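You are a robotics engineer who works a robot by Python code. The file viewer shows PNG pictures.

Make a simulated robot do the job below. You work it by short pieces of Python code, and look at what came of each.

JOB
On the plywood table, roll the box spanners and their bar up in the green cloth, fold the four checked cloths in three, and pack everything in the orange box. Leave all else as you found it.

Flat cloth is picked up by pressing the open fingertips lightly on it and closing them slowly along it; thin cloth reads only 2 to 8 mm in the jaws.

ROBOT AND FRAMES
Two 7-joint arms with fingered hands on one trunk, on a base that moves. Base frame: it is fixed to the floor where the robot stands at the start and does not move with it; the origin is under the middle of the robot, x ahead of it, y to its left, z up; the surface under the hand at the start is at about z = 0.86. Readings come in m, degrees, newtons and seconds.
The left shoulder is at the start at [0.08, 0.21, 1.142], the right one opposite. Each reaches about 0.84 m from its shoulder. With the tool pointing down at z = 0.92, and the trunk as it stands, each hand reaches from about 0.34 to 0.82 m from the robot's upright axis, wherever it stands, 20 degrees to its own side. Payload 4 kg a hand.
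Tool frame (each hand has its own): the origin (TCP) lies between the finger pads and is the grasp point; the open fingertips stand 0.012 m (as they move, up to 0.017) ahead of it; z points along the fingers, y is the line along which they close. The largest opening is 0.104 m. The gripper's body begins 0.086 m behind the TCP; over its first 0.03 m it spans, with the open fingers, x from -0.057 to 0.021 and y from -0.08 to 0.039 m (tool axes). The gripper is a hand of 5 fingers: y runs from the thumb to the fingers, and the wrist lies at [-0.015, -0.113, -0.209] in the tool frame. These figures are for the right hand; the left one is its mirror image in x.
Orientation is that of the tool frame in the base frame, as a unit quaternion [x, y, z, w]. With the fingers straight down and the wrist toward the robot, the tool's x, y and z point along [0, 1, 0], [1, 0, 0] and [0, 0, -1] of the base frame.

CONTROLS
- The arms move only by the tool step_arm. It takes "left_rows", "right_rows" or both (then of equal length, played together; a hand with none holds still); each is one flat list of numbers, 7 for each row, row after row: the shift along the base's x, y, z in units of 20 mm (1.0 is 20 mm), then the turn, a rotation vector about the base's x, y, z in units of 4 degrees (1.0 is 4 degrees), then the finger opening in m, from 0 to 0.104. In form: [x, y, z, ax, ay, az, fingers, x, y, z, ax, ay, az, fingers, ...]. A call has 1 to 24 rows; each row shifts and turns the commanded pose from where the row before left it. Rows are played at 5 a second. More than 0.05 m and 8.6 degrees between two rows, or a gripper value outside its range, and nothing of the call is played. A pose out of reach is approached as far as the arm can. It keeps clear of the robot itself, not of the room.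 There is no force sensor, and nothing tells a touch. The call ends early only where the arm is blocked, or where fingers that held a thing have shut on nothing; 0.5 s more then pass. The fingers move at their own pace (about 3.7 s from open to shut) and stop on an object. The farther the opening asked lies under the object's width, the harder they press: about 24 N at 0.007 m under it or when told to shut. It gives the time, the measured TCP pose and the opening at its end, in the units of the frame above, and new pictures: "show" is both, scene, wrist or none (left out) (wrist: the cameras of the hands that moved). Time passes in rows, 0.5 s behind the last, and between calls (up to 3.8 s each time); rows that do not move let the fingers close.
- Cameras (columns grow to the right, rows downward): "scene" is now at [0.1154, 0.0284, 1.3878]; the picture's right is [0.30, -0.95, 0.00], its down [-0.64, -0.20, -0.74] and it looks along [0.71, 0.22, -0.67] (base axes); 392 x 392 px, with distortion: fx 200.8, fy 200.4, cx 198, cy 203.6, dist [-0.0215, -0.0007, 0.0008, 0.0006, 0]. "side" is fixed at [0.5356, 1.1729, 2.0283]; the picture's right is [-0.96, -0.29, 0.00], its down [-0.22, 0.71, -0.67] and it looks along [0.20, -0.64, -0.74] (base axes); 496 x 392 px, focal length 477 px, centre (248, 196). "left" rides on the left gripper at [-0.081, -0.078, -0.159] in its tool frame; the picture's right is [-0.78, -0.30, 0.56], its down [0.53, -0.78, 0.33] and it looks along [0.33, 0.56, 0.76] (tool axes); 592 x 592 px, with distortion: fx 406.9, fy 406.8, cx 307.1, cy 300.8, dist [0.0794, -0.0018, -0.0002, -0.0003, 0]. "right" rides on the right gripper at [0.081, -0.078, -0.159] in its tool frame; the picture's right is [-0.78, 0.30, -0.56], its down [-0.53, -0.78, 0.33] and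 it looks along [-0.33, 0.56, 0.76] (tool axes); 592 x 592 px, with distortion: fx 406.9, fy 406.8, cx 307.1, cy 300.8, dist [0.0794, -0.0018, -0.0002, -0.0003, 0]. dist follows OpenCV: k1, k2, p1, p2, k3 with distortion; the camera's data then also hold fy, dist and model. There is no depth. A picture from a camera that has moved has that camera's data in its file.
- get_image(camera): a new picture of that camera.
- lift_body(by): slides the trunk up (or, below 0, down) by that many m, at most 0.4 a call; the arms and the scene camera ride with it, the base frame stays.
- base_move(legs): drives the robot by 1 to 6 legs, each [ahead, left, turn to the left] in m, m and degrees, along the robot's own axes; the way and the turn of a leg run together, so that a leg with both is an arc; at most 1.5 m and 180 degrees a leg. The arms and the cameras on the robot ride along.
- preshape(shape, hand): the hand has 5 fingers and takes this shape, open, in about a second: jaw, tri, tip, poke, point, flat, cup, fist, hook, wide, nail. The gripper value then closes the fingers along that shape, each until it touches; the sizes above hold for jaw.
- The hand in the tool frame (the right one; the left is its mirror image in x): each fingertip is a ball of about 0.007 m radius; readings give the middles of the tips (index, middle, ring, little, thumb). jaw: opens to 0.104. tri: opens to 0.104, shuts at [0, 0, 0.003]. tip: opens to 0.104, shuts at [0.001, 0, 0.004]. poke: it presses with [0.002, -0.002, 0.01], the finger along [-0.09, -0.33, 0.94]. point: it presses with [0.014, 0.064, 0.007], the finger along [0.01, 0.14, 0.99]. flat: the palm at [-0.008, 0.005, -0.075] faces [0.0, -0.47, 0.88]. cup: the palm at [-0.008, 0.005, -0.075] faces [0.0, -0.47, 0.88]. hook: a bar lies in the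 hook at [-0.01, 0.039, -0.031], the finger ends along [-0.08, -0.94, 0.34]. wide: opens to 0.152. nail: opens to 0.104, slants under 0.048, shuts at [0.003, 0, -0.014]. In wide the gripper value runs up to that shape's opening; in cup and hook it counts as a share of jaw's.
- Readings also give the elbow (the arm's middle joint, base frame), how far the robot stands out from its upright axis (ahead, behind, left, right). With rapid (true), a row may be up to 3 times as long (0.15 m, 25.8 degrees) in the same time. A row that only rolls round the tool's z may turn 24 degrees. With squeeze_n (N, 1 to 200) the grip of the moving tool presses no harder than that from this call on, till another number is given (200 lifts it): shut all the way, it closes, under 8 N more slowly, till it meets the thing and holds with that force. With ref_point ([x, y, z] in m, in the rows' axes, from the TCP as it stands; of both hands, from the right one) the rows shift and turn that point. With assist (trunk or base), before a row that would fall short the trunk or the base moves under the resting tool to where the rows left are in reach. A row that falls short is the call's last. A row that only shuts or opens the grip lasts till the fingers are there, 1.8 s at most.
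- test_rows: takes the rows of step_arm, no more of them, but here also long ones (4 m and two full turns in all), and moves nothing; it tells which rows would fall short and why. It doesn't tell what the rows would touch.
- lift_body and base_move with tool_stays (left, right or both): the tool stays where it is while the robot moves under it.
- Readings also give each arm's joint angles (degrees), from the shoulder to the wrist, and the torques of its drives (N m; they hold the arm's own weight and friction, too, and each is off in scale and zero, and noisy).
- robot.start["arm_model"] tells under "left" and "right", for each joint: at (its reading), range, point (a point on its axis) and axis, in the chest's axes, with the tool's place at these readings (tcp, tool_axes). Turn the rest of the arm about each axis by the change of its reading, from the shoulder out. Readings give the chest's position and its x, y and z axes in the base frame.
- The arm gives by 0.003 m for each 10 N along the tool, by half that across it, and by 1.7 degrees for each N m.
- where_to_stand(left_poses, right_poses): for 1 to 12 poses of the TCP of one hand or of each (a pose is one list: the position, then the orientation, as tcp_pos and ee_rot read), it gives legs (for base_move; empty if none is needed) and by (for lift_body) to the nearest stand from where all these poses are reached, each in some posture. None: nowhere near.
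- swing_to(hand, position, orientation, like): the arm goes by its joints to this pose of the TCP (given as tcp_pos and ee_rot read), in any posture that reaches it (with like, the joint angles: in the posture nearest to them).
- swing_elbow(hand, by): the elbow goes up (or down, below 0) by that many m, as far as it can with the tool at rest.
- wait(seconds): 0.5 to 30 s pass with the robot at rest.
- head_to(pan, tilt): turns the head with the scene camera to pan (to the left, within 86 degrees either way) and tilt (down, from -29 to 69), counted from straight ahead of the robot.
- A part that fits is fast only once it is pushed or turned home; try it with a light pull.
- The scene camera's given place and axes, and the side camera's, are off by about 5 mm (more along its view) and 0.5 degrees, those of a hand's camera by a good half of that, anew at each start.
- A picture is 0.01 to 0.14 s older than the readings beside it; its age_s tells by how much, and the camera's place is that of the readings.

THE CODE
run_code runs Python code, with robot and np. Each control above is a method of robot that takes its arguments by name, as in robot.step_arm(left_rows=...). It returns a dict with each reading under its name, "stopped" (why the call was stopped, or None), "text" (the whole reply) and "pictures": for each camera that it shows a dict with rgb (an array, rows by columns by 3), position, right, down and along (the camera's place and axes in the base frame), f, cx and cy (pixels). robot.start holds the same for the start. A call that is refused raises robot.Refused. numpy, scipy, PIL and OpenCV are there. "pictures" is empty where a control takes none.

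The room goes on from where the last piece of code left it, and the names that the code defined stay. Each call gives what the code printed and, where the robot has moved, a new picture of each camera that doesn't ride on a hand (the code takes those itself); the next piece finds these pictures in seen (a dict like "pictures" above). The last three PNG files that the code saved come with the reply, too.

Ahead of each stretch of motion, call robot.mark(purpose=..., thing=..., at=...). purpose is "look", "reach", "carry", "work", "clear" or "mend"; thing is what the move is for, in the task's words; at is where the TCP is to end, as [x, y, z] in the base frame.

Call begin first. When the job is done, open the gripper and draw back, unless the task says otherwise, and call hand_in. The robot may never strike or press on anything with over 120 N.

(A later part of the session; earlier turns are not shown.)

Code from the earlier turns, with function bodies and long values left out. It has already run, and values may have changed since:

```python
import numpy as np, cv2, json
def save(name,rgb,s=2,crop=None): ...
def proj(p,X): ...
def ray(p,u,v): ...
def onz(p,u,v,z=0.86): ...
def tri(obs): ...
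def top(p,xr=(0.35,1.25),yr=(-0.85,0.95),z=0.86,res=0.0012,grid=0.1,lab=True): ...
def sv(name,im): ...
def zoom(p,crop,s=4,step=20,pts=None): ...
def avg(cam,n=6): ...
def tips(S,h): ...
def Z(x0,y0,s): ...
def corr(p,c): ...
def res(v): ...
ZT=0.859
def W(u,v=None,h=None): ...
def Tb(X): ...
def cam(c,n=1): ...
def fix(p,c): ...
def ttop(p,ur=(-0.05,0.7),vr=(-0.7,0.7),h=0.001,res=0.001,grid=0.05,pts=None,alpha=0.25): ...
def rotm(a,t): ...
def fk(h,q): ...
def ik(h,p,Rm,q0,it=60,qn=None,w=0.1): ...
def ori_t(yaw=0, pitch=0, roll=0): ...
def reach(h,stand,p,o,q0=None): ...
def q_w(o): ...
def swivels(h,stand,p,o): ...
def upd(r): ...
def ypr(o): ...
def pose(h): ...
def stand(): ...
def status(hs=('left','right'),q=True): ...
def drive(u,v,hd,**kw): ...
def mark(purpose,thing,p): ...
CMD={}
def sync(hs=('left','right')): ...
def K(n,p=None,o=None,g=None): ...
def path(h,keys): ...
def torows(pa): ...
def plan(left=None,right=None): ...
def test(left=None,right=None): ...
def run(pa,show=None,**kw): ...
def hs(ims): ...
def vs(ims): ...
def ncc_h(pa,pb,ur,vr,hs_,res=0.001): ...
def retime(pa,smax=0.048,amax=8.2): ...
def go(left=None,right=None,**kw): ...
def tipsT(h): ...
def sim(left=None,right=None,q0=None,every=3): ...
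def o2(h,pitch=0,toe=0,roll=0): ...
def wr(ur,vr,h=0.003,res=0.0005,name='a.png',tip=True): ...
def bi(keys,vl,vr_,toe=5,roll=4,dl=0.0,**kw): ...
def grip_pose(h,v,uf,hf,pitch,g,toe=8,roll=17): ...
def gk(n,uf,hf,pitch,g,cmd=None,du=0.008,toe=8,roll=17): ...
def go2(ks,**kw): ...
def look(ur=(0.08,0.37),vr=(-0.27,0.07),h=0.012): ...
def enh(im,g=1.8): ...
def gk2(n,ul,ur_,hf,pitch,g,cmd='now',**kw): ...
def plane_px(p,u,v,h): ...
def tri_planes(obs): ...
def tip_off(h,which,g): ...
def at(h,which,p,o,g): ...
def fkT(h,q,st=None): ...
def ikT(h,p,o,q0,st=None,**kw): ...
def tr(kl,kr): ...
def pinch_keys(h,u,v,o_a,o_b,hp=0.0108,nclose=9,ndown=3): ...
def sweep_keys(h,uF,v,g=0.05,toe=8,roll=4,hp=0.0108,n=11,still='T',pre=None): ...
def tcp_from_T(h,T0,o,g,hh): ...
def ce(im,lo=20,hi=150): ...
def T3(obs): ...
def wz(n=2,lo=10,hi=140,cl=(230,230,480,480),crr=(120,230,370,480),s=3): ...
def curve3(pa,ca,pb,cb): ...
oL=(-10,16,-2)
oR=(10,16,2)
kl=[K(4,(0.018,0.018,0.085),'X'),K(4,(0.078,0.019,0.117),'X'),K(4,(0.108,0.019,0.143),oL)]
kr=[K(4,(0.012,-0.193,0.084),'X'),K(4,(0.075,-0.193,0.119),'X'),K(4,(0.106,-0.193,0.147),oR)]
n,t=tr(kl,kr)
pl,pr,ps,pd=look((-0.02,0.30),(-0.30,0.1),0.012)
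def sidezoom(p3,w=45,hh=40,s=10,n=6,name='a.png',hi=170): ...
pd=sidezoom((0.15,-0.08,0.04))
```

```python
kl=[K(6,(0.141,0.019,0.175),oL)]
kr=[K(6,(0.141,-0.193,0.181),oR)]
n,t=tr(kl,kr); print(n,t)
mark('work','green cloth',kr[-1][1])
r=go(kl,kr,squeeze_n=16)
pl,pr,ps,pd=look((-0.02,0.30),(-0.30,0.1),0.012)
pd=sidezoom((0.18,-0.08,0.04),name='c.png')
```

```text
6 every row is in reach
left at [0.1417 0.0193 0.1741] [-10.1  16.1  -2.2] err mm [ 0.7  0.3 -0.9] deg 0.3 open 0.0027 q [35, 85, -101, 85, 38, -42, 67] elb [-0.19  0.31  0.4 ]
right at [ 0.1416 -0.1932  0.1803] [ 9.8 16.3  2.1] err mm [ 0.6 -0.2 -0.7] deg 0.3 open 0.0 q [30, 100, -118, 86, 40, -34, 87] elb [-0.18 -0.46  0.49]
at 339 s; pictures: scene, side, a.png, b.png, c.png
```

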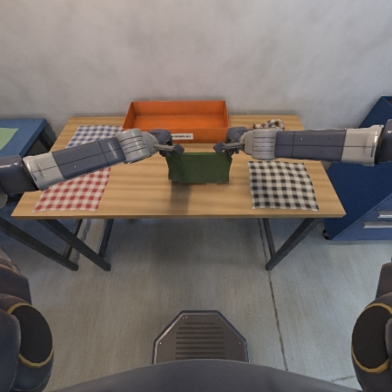

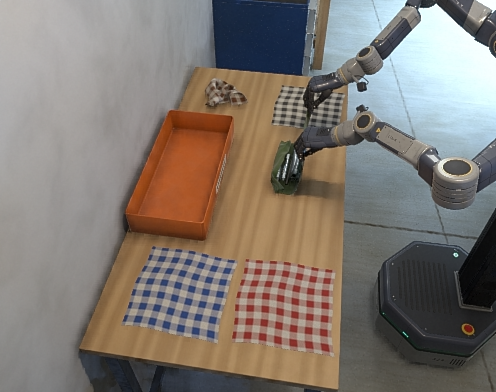

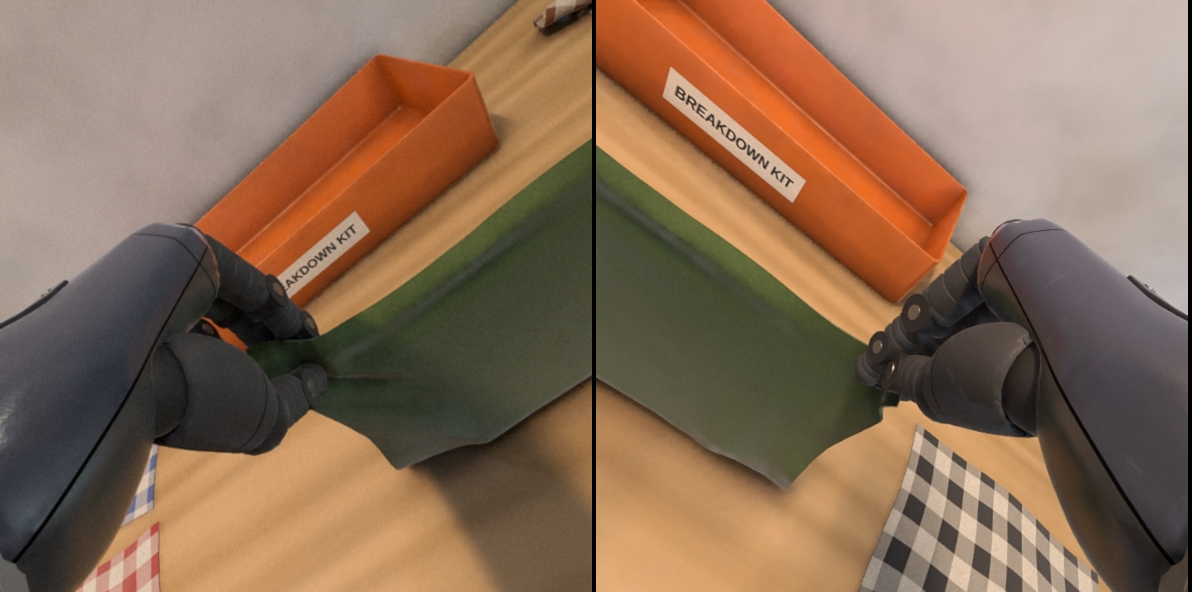

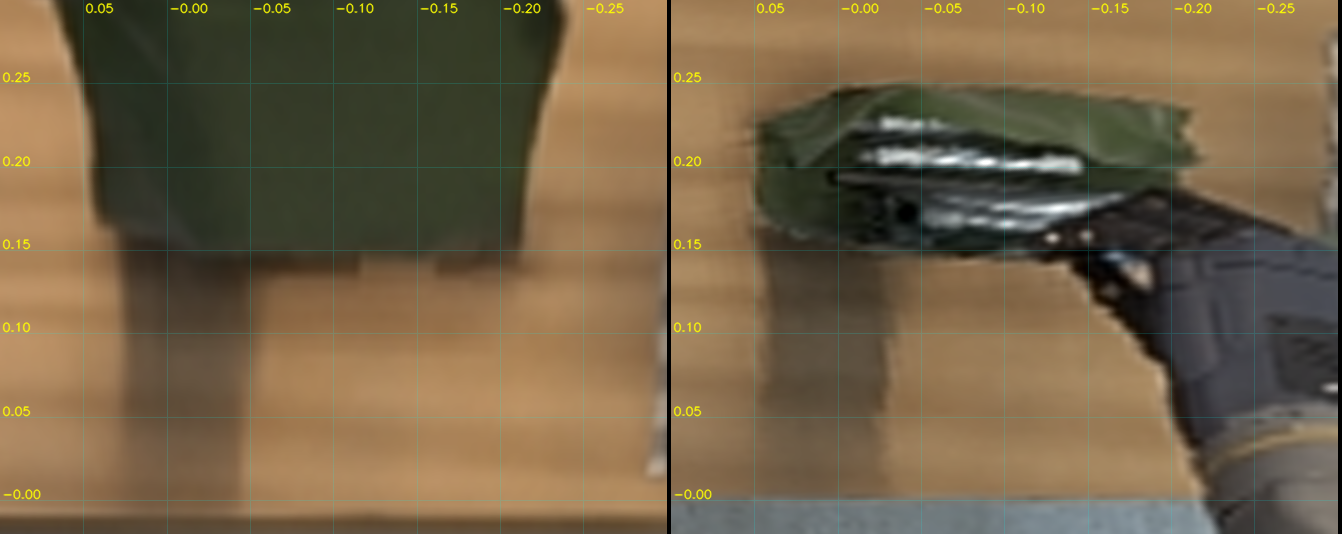

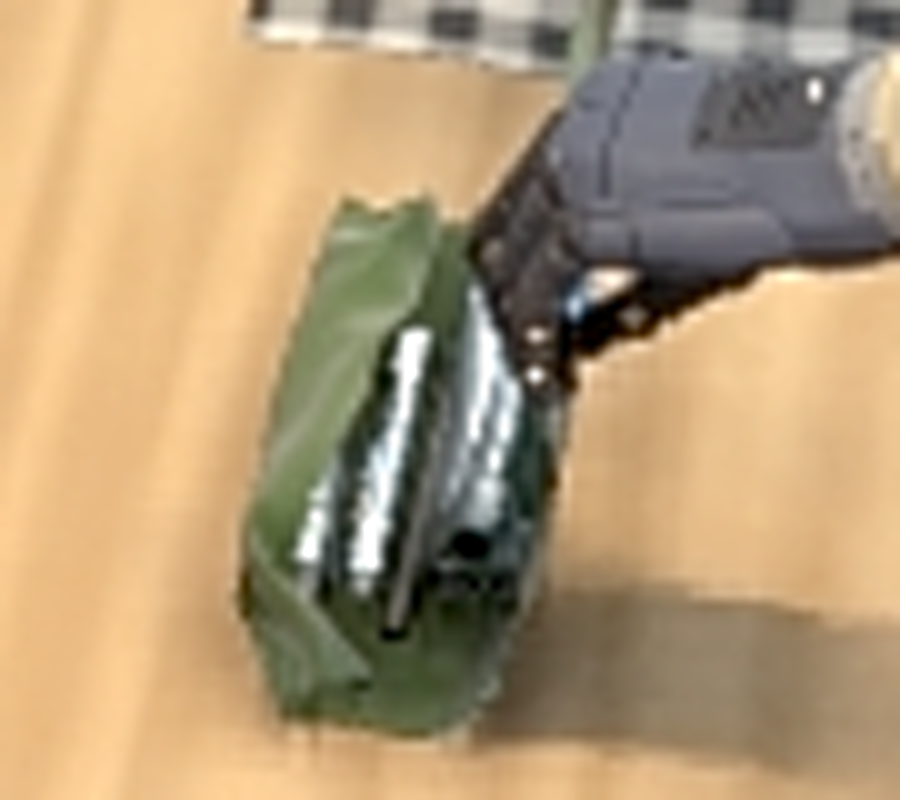

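```python
oL2=(-12,36,0); oR2=(12,36,0)
kl=[K(4,(0.068,0.019,0.150),'X'),K(4,(0.008,0.018,0.088),'X'),K(4,(-0.016,0.017,0.022),oL2)]
kr=[K(4,(0.066,-0.193,0.155),'X'),K(4,(0.003,-0.193,0.090),'X'),K(4,(-0.022,-0.193,0.022),oR2)]
n,t=tr(kl,kr); print(n,t)
mark('mend','green cloth',kr[-1][1])
r=go(kl,kr,squeeze_n=16)
pl,pr,ps,pd=look((-0.05,0.30),(-0.30,0.1),0.012)
pd=sidezoom((0.18,-0.08,0.02),name='c.png')
```

```text
12 every row is in reach
left at [-0.0155  0.0181  0.021 ] [-12.1  35.7   0.3] err mm [ 0.5  1.1 -1. ] deg 0.4 open 0.0027 q [66, 45, -132, 98, -52, -46, 104] elb [-0.35  0.33  0.22]
right at [-0.0217 -0.1927  0.0216] [12.  36.1  0.1] err mm [ 0.3  0.3 -0.4] deg 0.1 open 0.0 q [50, 58, -140, 98, -46, -62, 120] elb [-0.26 -0.51  0.28]
at 342 s; pictures: scene, side, a.png, b.png, c.png
```

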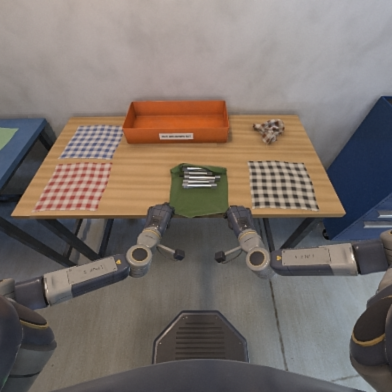

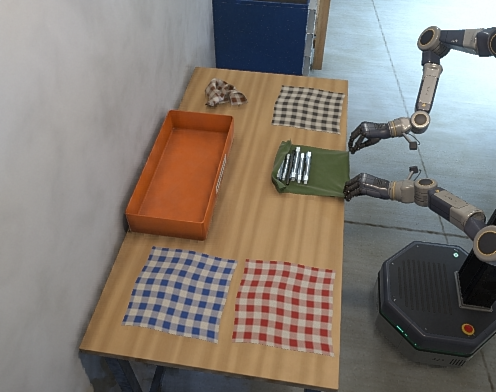

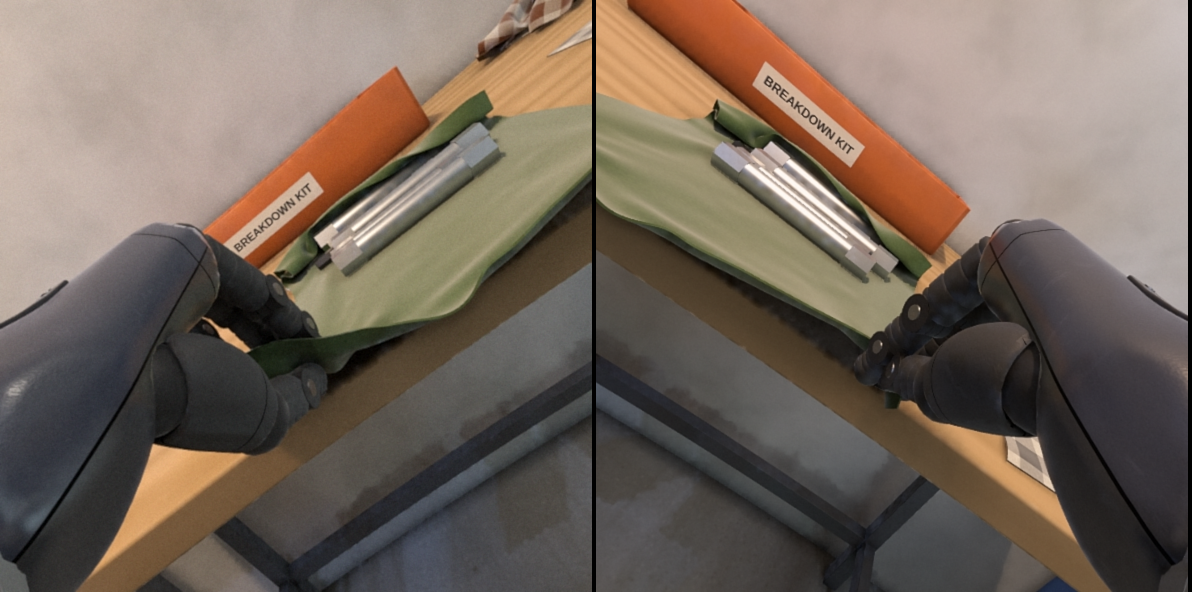

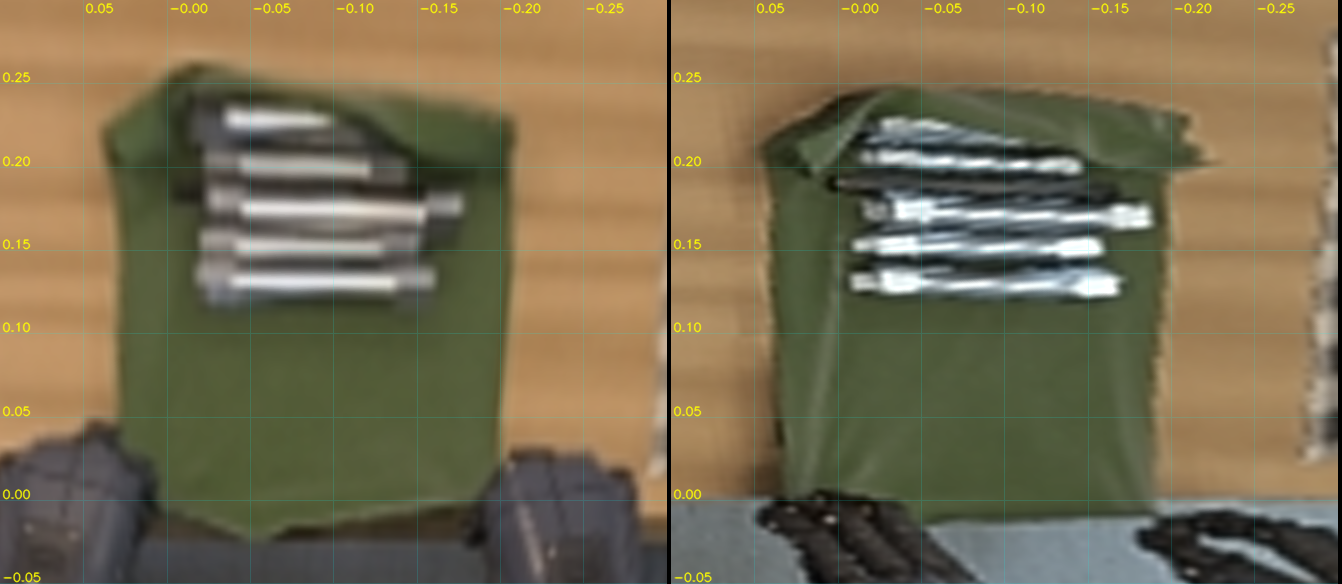

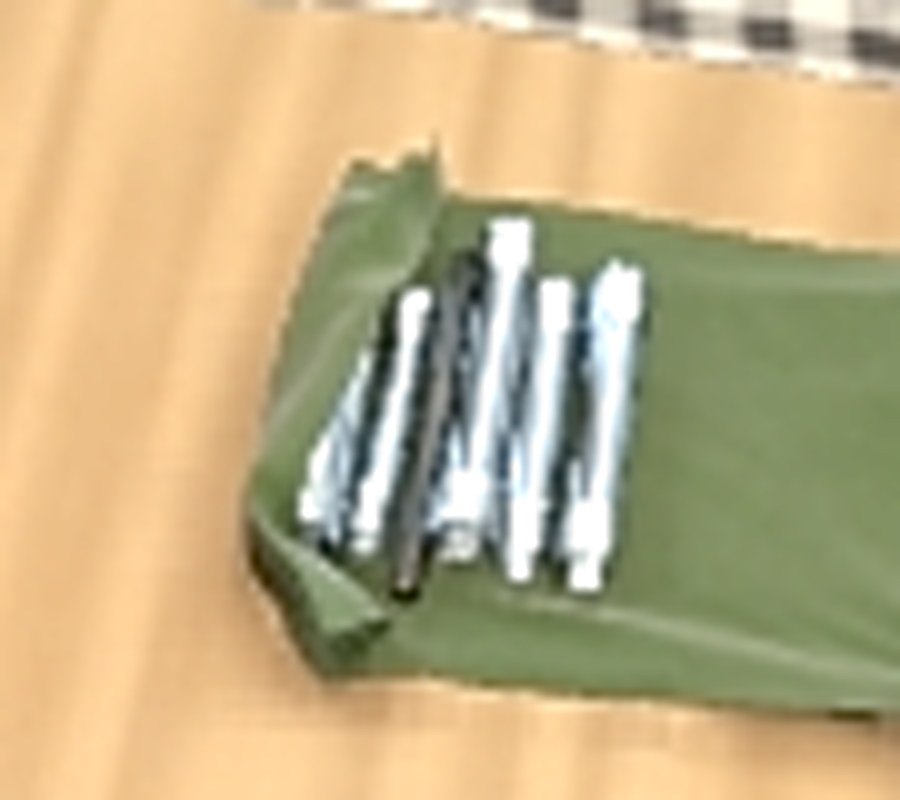

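```python
oL=(-8,12,-3); oR=(8,12,3)
kl=[K(4,None,None,0.04),K(2,(-0.036,0.020,0.020),'X'),K(3,(-0.02,0.02,0.07),'X'),K(7,(0.185,0.018,0.165),oL)]
kr=[K(4,None,None,0.04),K(2,(-0.040,-0.195,0.020),'X'),K(3,(-0.02,-0.195,0.07),'X'),K(7,(0.19,-0.192,0.165),oR)]
n,t=tr(kl,kr); print(n,t)
mark('reach','green cloth',(0.19,-0.192,0.065))
r=go(kl,kr)
r=upd(robot.lift_body(by=-0.10)); sync(); CMD['left'][6]=CMD['right'][6]=0.04; status()
pl,pr=wr((0.08,0.28),(-0.25,0.08),h=0.02,res=0.0004)
```

```text
16 every row is in reach
left at [0.1857 0.0189 0.1637] [-8.  12.  -2.9] err mm [ 0.7  0.9 -1.3] deg 0.1 open 0.041 q [28, 85, -100, 70, 52, -41, 56] elb [-0.17  0.28  0.4 ]
right at [ 0.1897 -0.1916  0.1639] [ 8.1 12.3  3. ] err mm [-0.3  0.4 -1.1] deg 0.3 open 0.0408 q [22, 100, -123, 69, 61, -28, 71] elb [-0.16 -0.42  0.48]
left [0.1857 0.0189 0.0642] [-8.  12.  -2.9] open 0.041 elb [-0.17  0.28  0.3 ] ('q', [27.7, 85.0, -99.9, 69.8, 51.3, -40.6, 55.5], 'tq', [0.24, 14.49, 5.18, 1.02, -0.6, 0.69, -0.01])
right [ 0.1891 -0.1917  0.0647] [ 8.  12.3  3. ] open 0.0408 elb [-0.16 -0.42  0.38] ('q', [21.8, 99.4, -122.9, 69.2, 60.7, -27.4, 71.6], 'tq', [-0.84, 14.77, 5.22, -0.96, -0.67, 0.55, -0.11])
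t 348.8 stand [-0.506 -0.088  0.1    0.043] stopped None
at 349 s; pictures: scene, side, a.png, b.png
```

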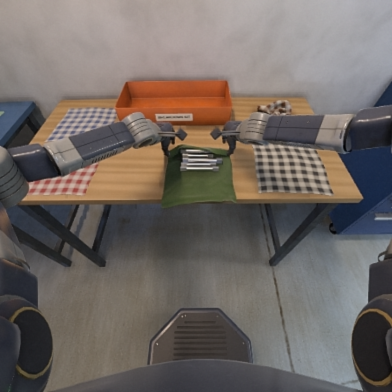

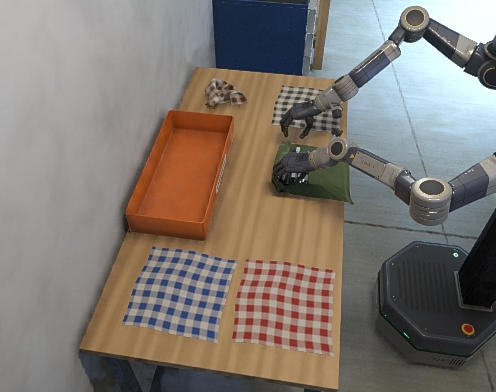

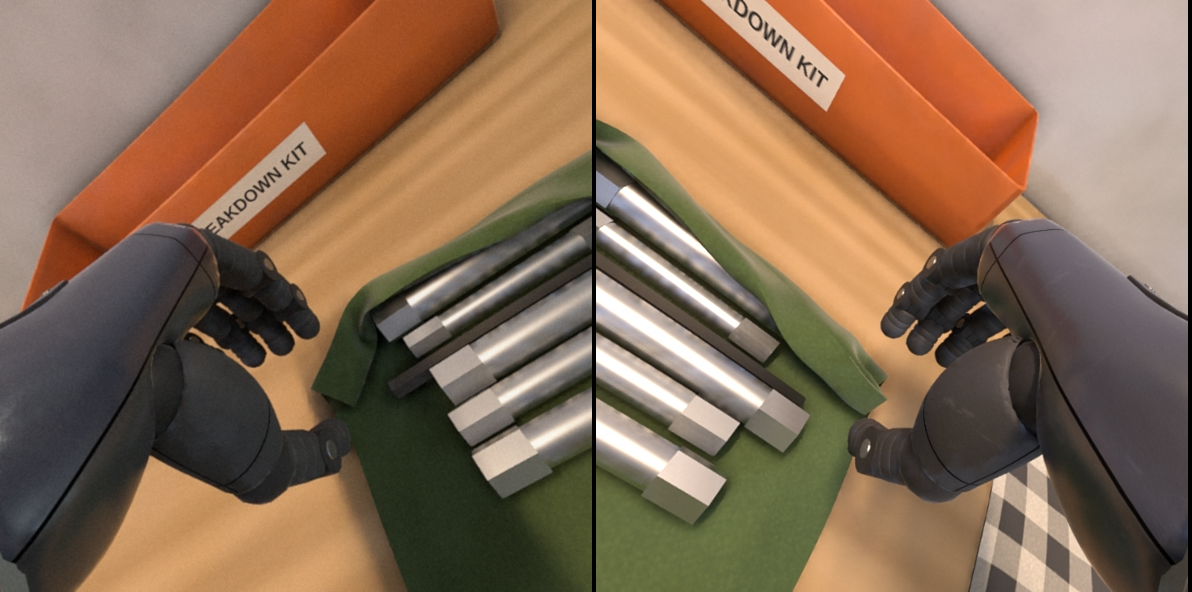

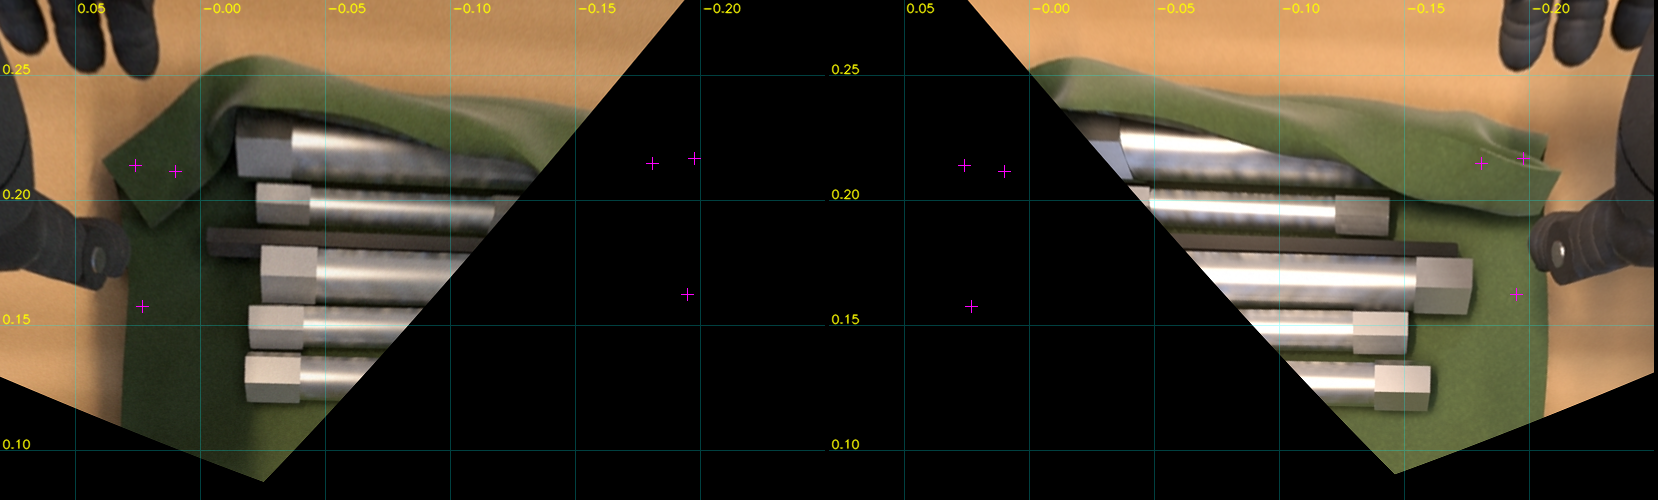

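```python
pl,pr=cam('left',4),cam('right',4); pl0,pr0=pl,pr
a=dict(pl); a['rgb']=ce(pl['rgb'],5,100); b=dict(pr); b['rgb']=ce(pr['rgb'],5,130)
sv('a.png',zoom(a,(290,140,592,430),4,20)); sv('b.png',zoom(b,(0,110,310,430),4,20))
pd=sidezoom((0.2,-0.08,0.02),name='c.png')
```

```text
at 349 s; pictures: a.png, b.png, c.png
```

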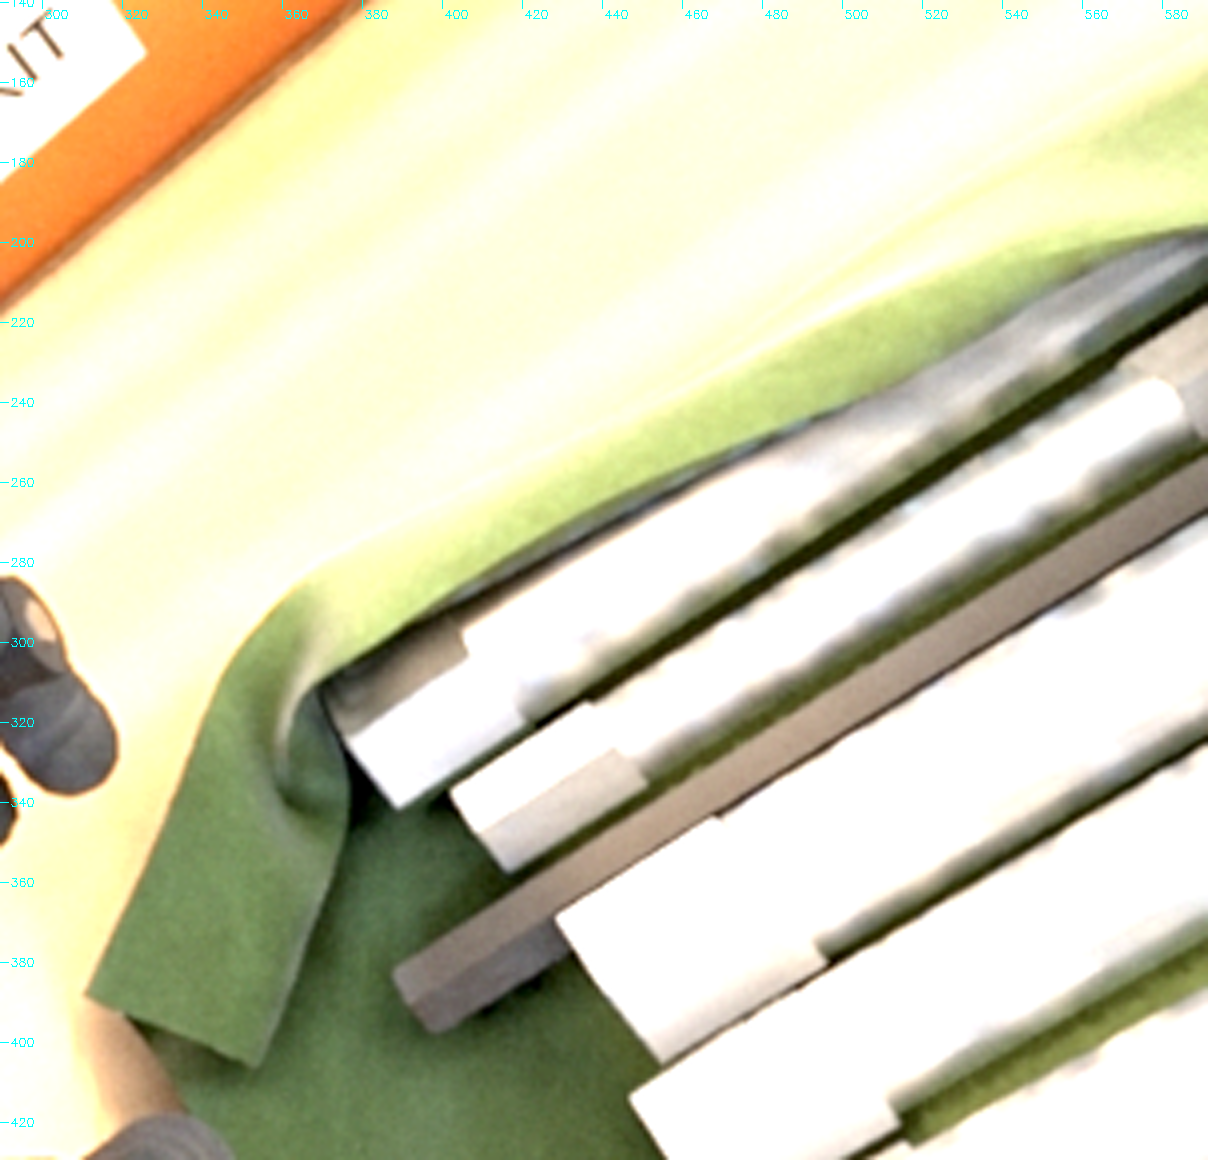

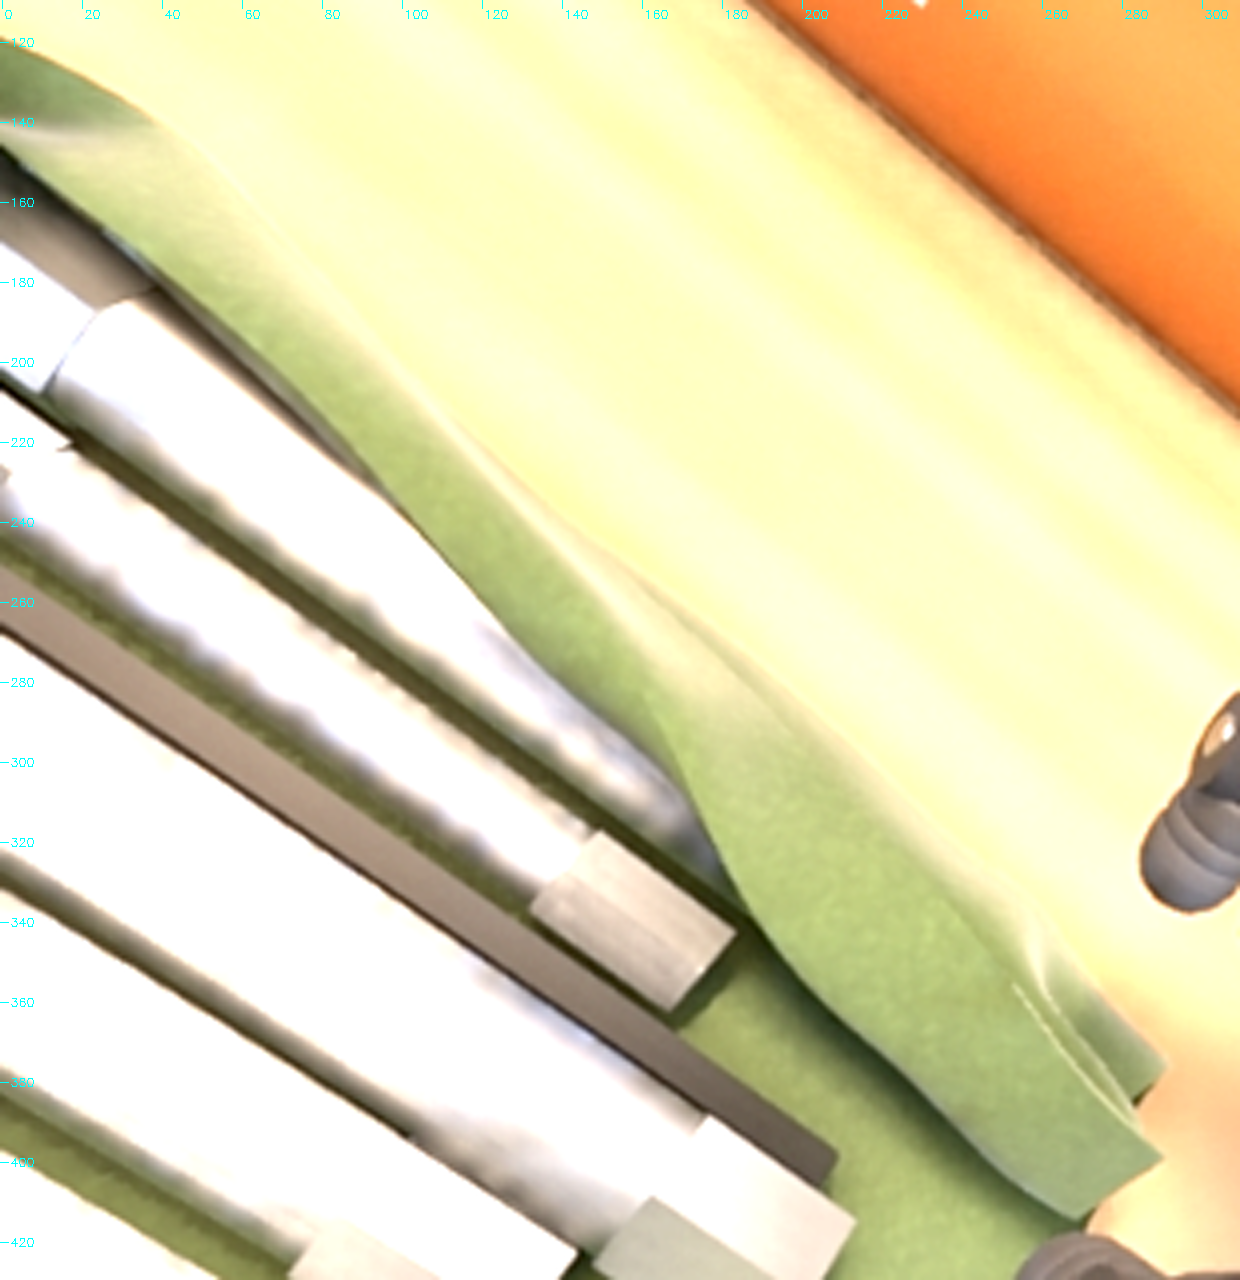

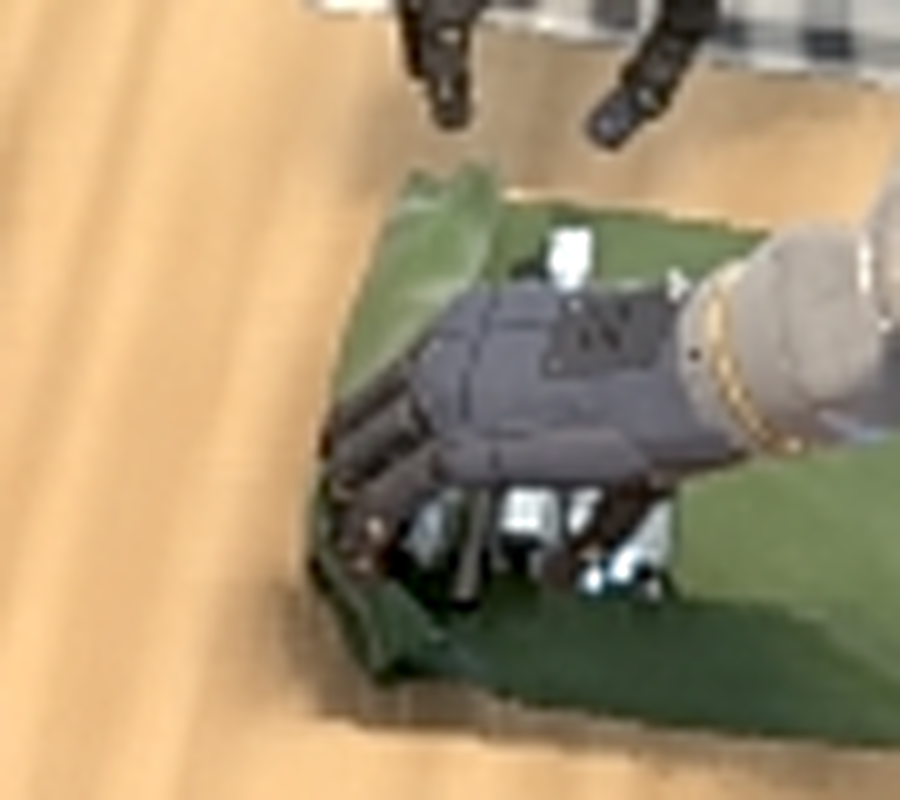

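```python
g=0.04
oL=(-14,28,-3); oR=(8,28,3)
kl=[K(5,at('left','T',(0.165,0.022,0.022),oL,g),oL,g)]
kr=[K(5,at('right','T',(0.168,-0.195,0.022),oR,g),oR,g)]
n,t=tr(kl,kr); print(n,t)
mark('reach','green cloth',kr[0][1])
r=go(kl,kr)
pl,pr=cam('left',4),cam('right',4)
a=dict(pl); a['rgb']=ce(pl['rgb'],5,130); b=dict(pr); b['rgb']=ce(pr['rgb'],5,150)
sv('a.png',zoom(a,(250,240,490,460),5,20)); sv('b.png',zoom(b,(130,240,370,460),5,20))
print(tipsT('left').round(4),tipsT('right').round(4))
```

```text
5 every row is in reach
left at [0.1872 0.0169 0.0365] [-13.9  27.7  -3.2] err mm [ 0.4  0.2 -0.8] deg 0.3 open 0.041 q [35, 69, -96, 74, 15, -28, 67] elb [-0.21  0.3   0.22]
right at [ 0.1915 -0.1916  0.0367] [ 7.9 27.6  3.1] err mm [ 1.2  0.5 -0.6] deg 0.4 open 0.0408 q [30, 81, -112, 75, 8, -33, 98] elb [-0.18 -0.46  0.29]
[[0.2103 0.0055 0.0461]
 [0.2146 0.0213 0.0457]
 [0.2192 0.0366 0.0477]
 [0.2173 0.0545 0.0585]
 [0.1625 0.0233 0.0212]] [[ 0.2155 -0.1811  0.0457]
 [ 0.2178 -0.1979  0.0448]
 [ 0.2205 -0.2151  0.0471]
 [ 0.2184 -0.2321  0.0585]
 [ 0.168  -0.1942  0.0209]]
at 351 s; pictures: scene, side, a.png, b.png
```

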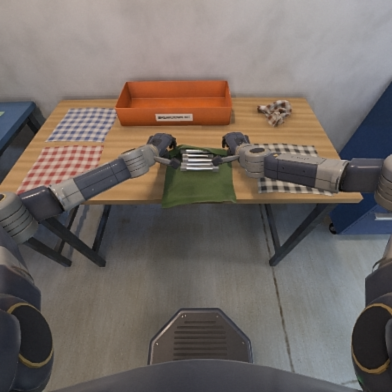

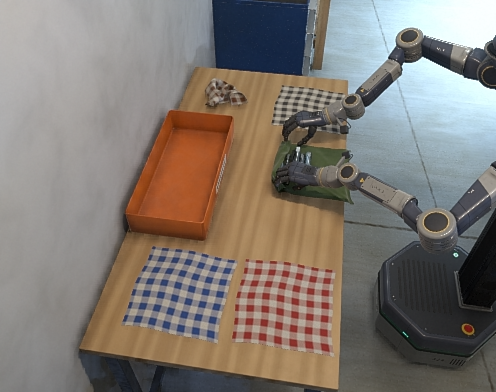

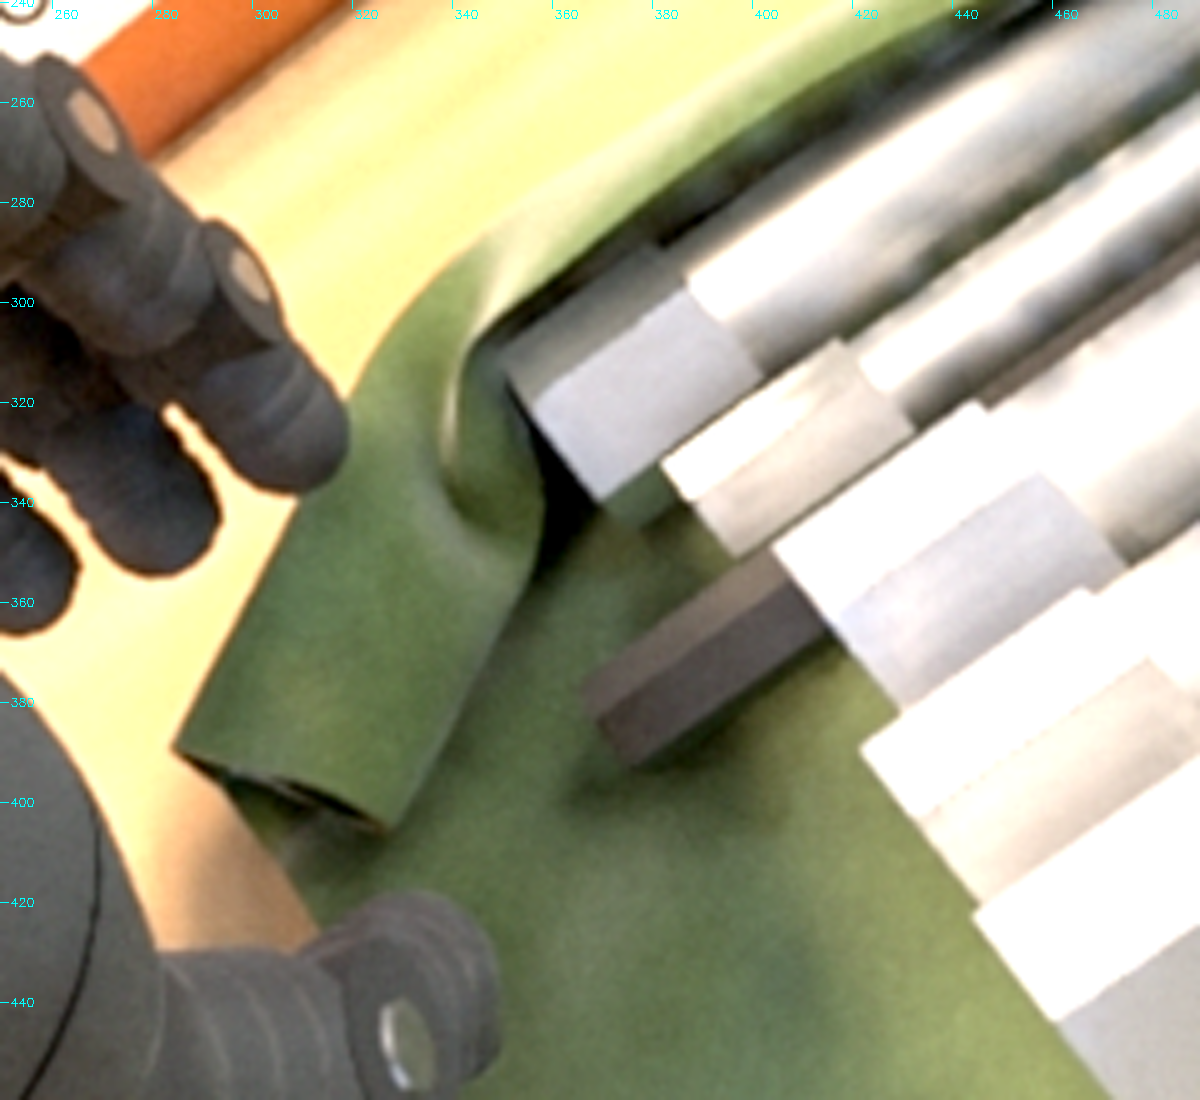

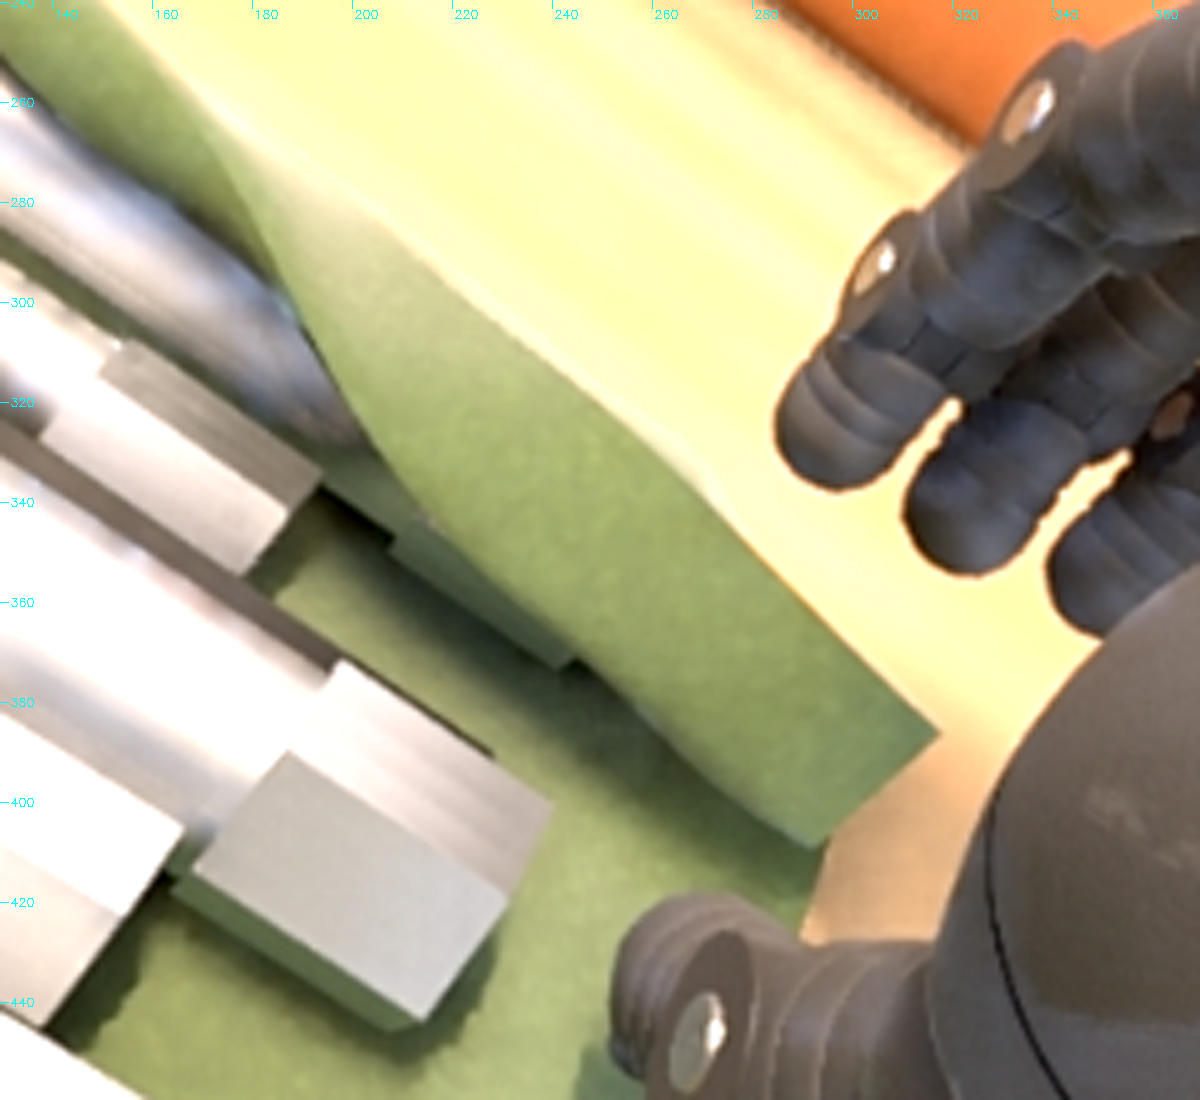

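```python
print('L tip',T3([(pl0,310.5,388),(pl,283.5,389)]))
print('L fold corner',T3([(pl0,353.5,405.5),(pl,326.5,406)]))
print('L kink',T3([(pl0,376,340),(pl,357,345)]))
print('R tip',T3([(pr0,290,398.5),(pr,317,386)]))
print('R fold corner',T3([(pr0,270,413.5),(pr,292,408.5)]))
print('R pocket',Tb(onz(pr0,290.5,375,ZT+0.015)),Tb(onz(pr0,290.5,375,ZT+0.005)))
print('R lip',curve3(pr,[(215,345),(245,372),(270,395)],pr0,[(170,300),(185,335),(200,355),(225,378),(250,402),(270,413.5)]))
print('R hemedge',curve3(pr,[(265,335),(290,360),(305,375)],pr0,[(225,320),(240,338),(253,355),(262,370),(275,386),(290,398.5)]))
print('L hemedge',curve3(pl,[(295,367),(308,342),(322,314)],pl0,[(310.5,388),(325,358),(338,325),(345,305),(360,287)]))
```

```text
L tip (array([0.2137, 0.038 , 0.0231]), array([0., 0.]))
L fold corner (array([0.1954, 0.0228, 0.0111]), array([0.0004, 0.0004]))
L kink (array([ 0.2265, -0.0071,  0.0072]), array([0.0003, 0.0003]))
R tip (array([ 0.2019, -0.2074,  0.0327]), array([0.0003, 0.0003]))
R fold corner (array([ 0.199 , -0.206 ,  0.0148]), array([0.0003, 0.0003]))
R pocket [ 0.22968578 -0.20847365  0.015     ] [ 0.23784431 -0.21208052  0.005     ]
R lip [[ 0.2008 -0.1553  0.0195  0.2   ]
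 [ 0.1995 -0.175   0.017   0.3   ]
 [ 0.1974 -0.1919  0.0155  0.1   ]]
R hemedge [[ 0.2131 -0.1729  0.0325  0.1   ]
 [ 0.2031 -0.1887  0.0355  0.1   ]
 [ 0.2013 -0.199   0.0345  0.1   ]]
L hemedge [[ 0.2185  0.0262  0.0265  0.2   ]
 [ 0.2275  0.0131  0.0285  0.1   ]
 [ 0.2393 -0.0022  0.0305  0.2   ]]
at 351 s; pictures: none, as the robot has not moved
```

```python
oL=(6,4,-3); oR=(8,4,3)
kl=[K(5,at('left','index',(0.243,0.015,0.044),oL,g),oL),K(3,at('left','index',(0.241,0.015,0.019),oL,g)),K(2,at('left','index',(0.227,0.015,0.0215),oL,g))]
kr=[K(5,at('right','index',(0.219,-0.187,0.050),oR,g),oR),K(3,at('right','index',(0.216,-0.187,0.028),oR,g)),K(2,at('right','index',(0.213,-0.187,0.0265),oR,g))]
n,t=tr(kl,kr); print(n,t)
mark('reach','green cloth',kr[-1][1])
r=go(kl,kr)
pl,pr=wz(n=2,hi=130,cl=(230,260,450,480),crr=(150,260,370,480),s=4)
print(tipsT('left').round(4),tipsT('right').round(4))
```

```text
10 every row is in reach
left at [0.1994 0.0185 0.0232] [ 5.9  4.2 -3. ] err mm [ 0.   0.2 -0.1] deg 0.2 open 0.041 q [18, 81, -98, 56, 52, -51, 62] elb [-0.15  0.23  0.28]
right at [ 0.1881 -0.197   0.0283] [8.2 3.9 3.1] err mm [ 1.2 -0.   0. ] deg 0.3 open 0.041 q [19, 95, -122, 60, 81, -30, 50] elb [-0.15 -0.41  0.36]
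[[0.2267 0.0157 0.022 ]
 [0.2252 0.0321 0.0215]
 [0.225  0.048  0.0231]
 [0.222  0.0647 0.0355]
 [0.17   0.0157 0.0193]] [[ 0.2135 -0.1862  0.0264]
 [ 0.2156 -0.2031  0.0255]
 [ 0.2192 -0.22    0.0276]
 [ 0.2222 -0.2364  0.0398]
 [ 0.1604 -0.2003  0.0233]]
at 354 s; pictures: scene, side, a.png, b.png
```

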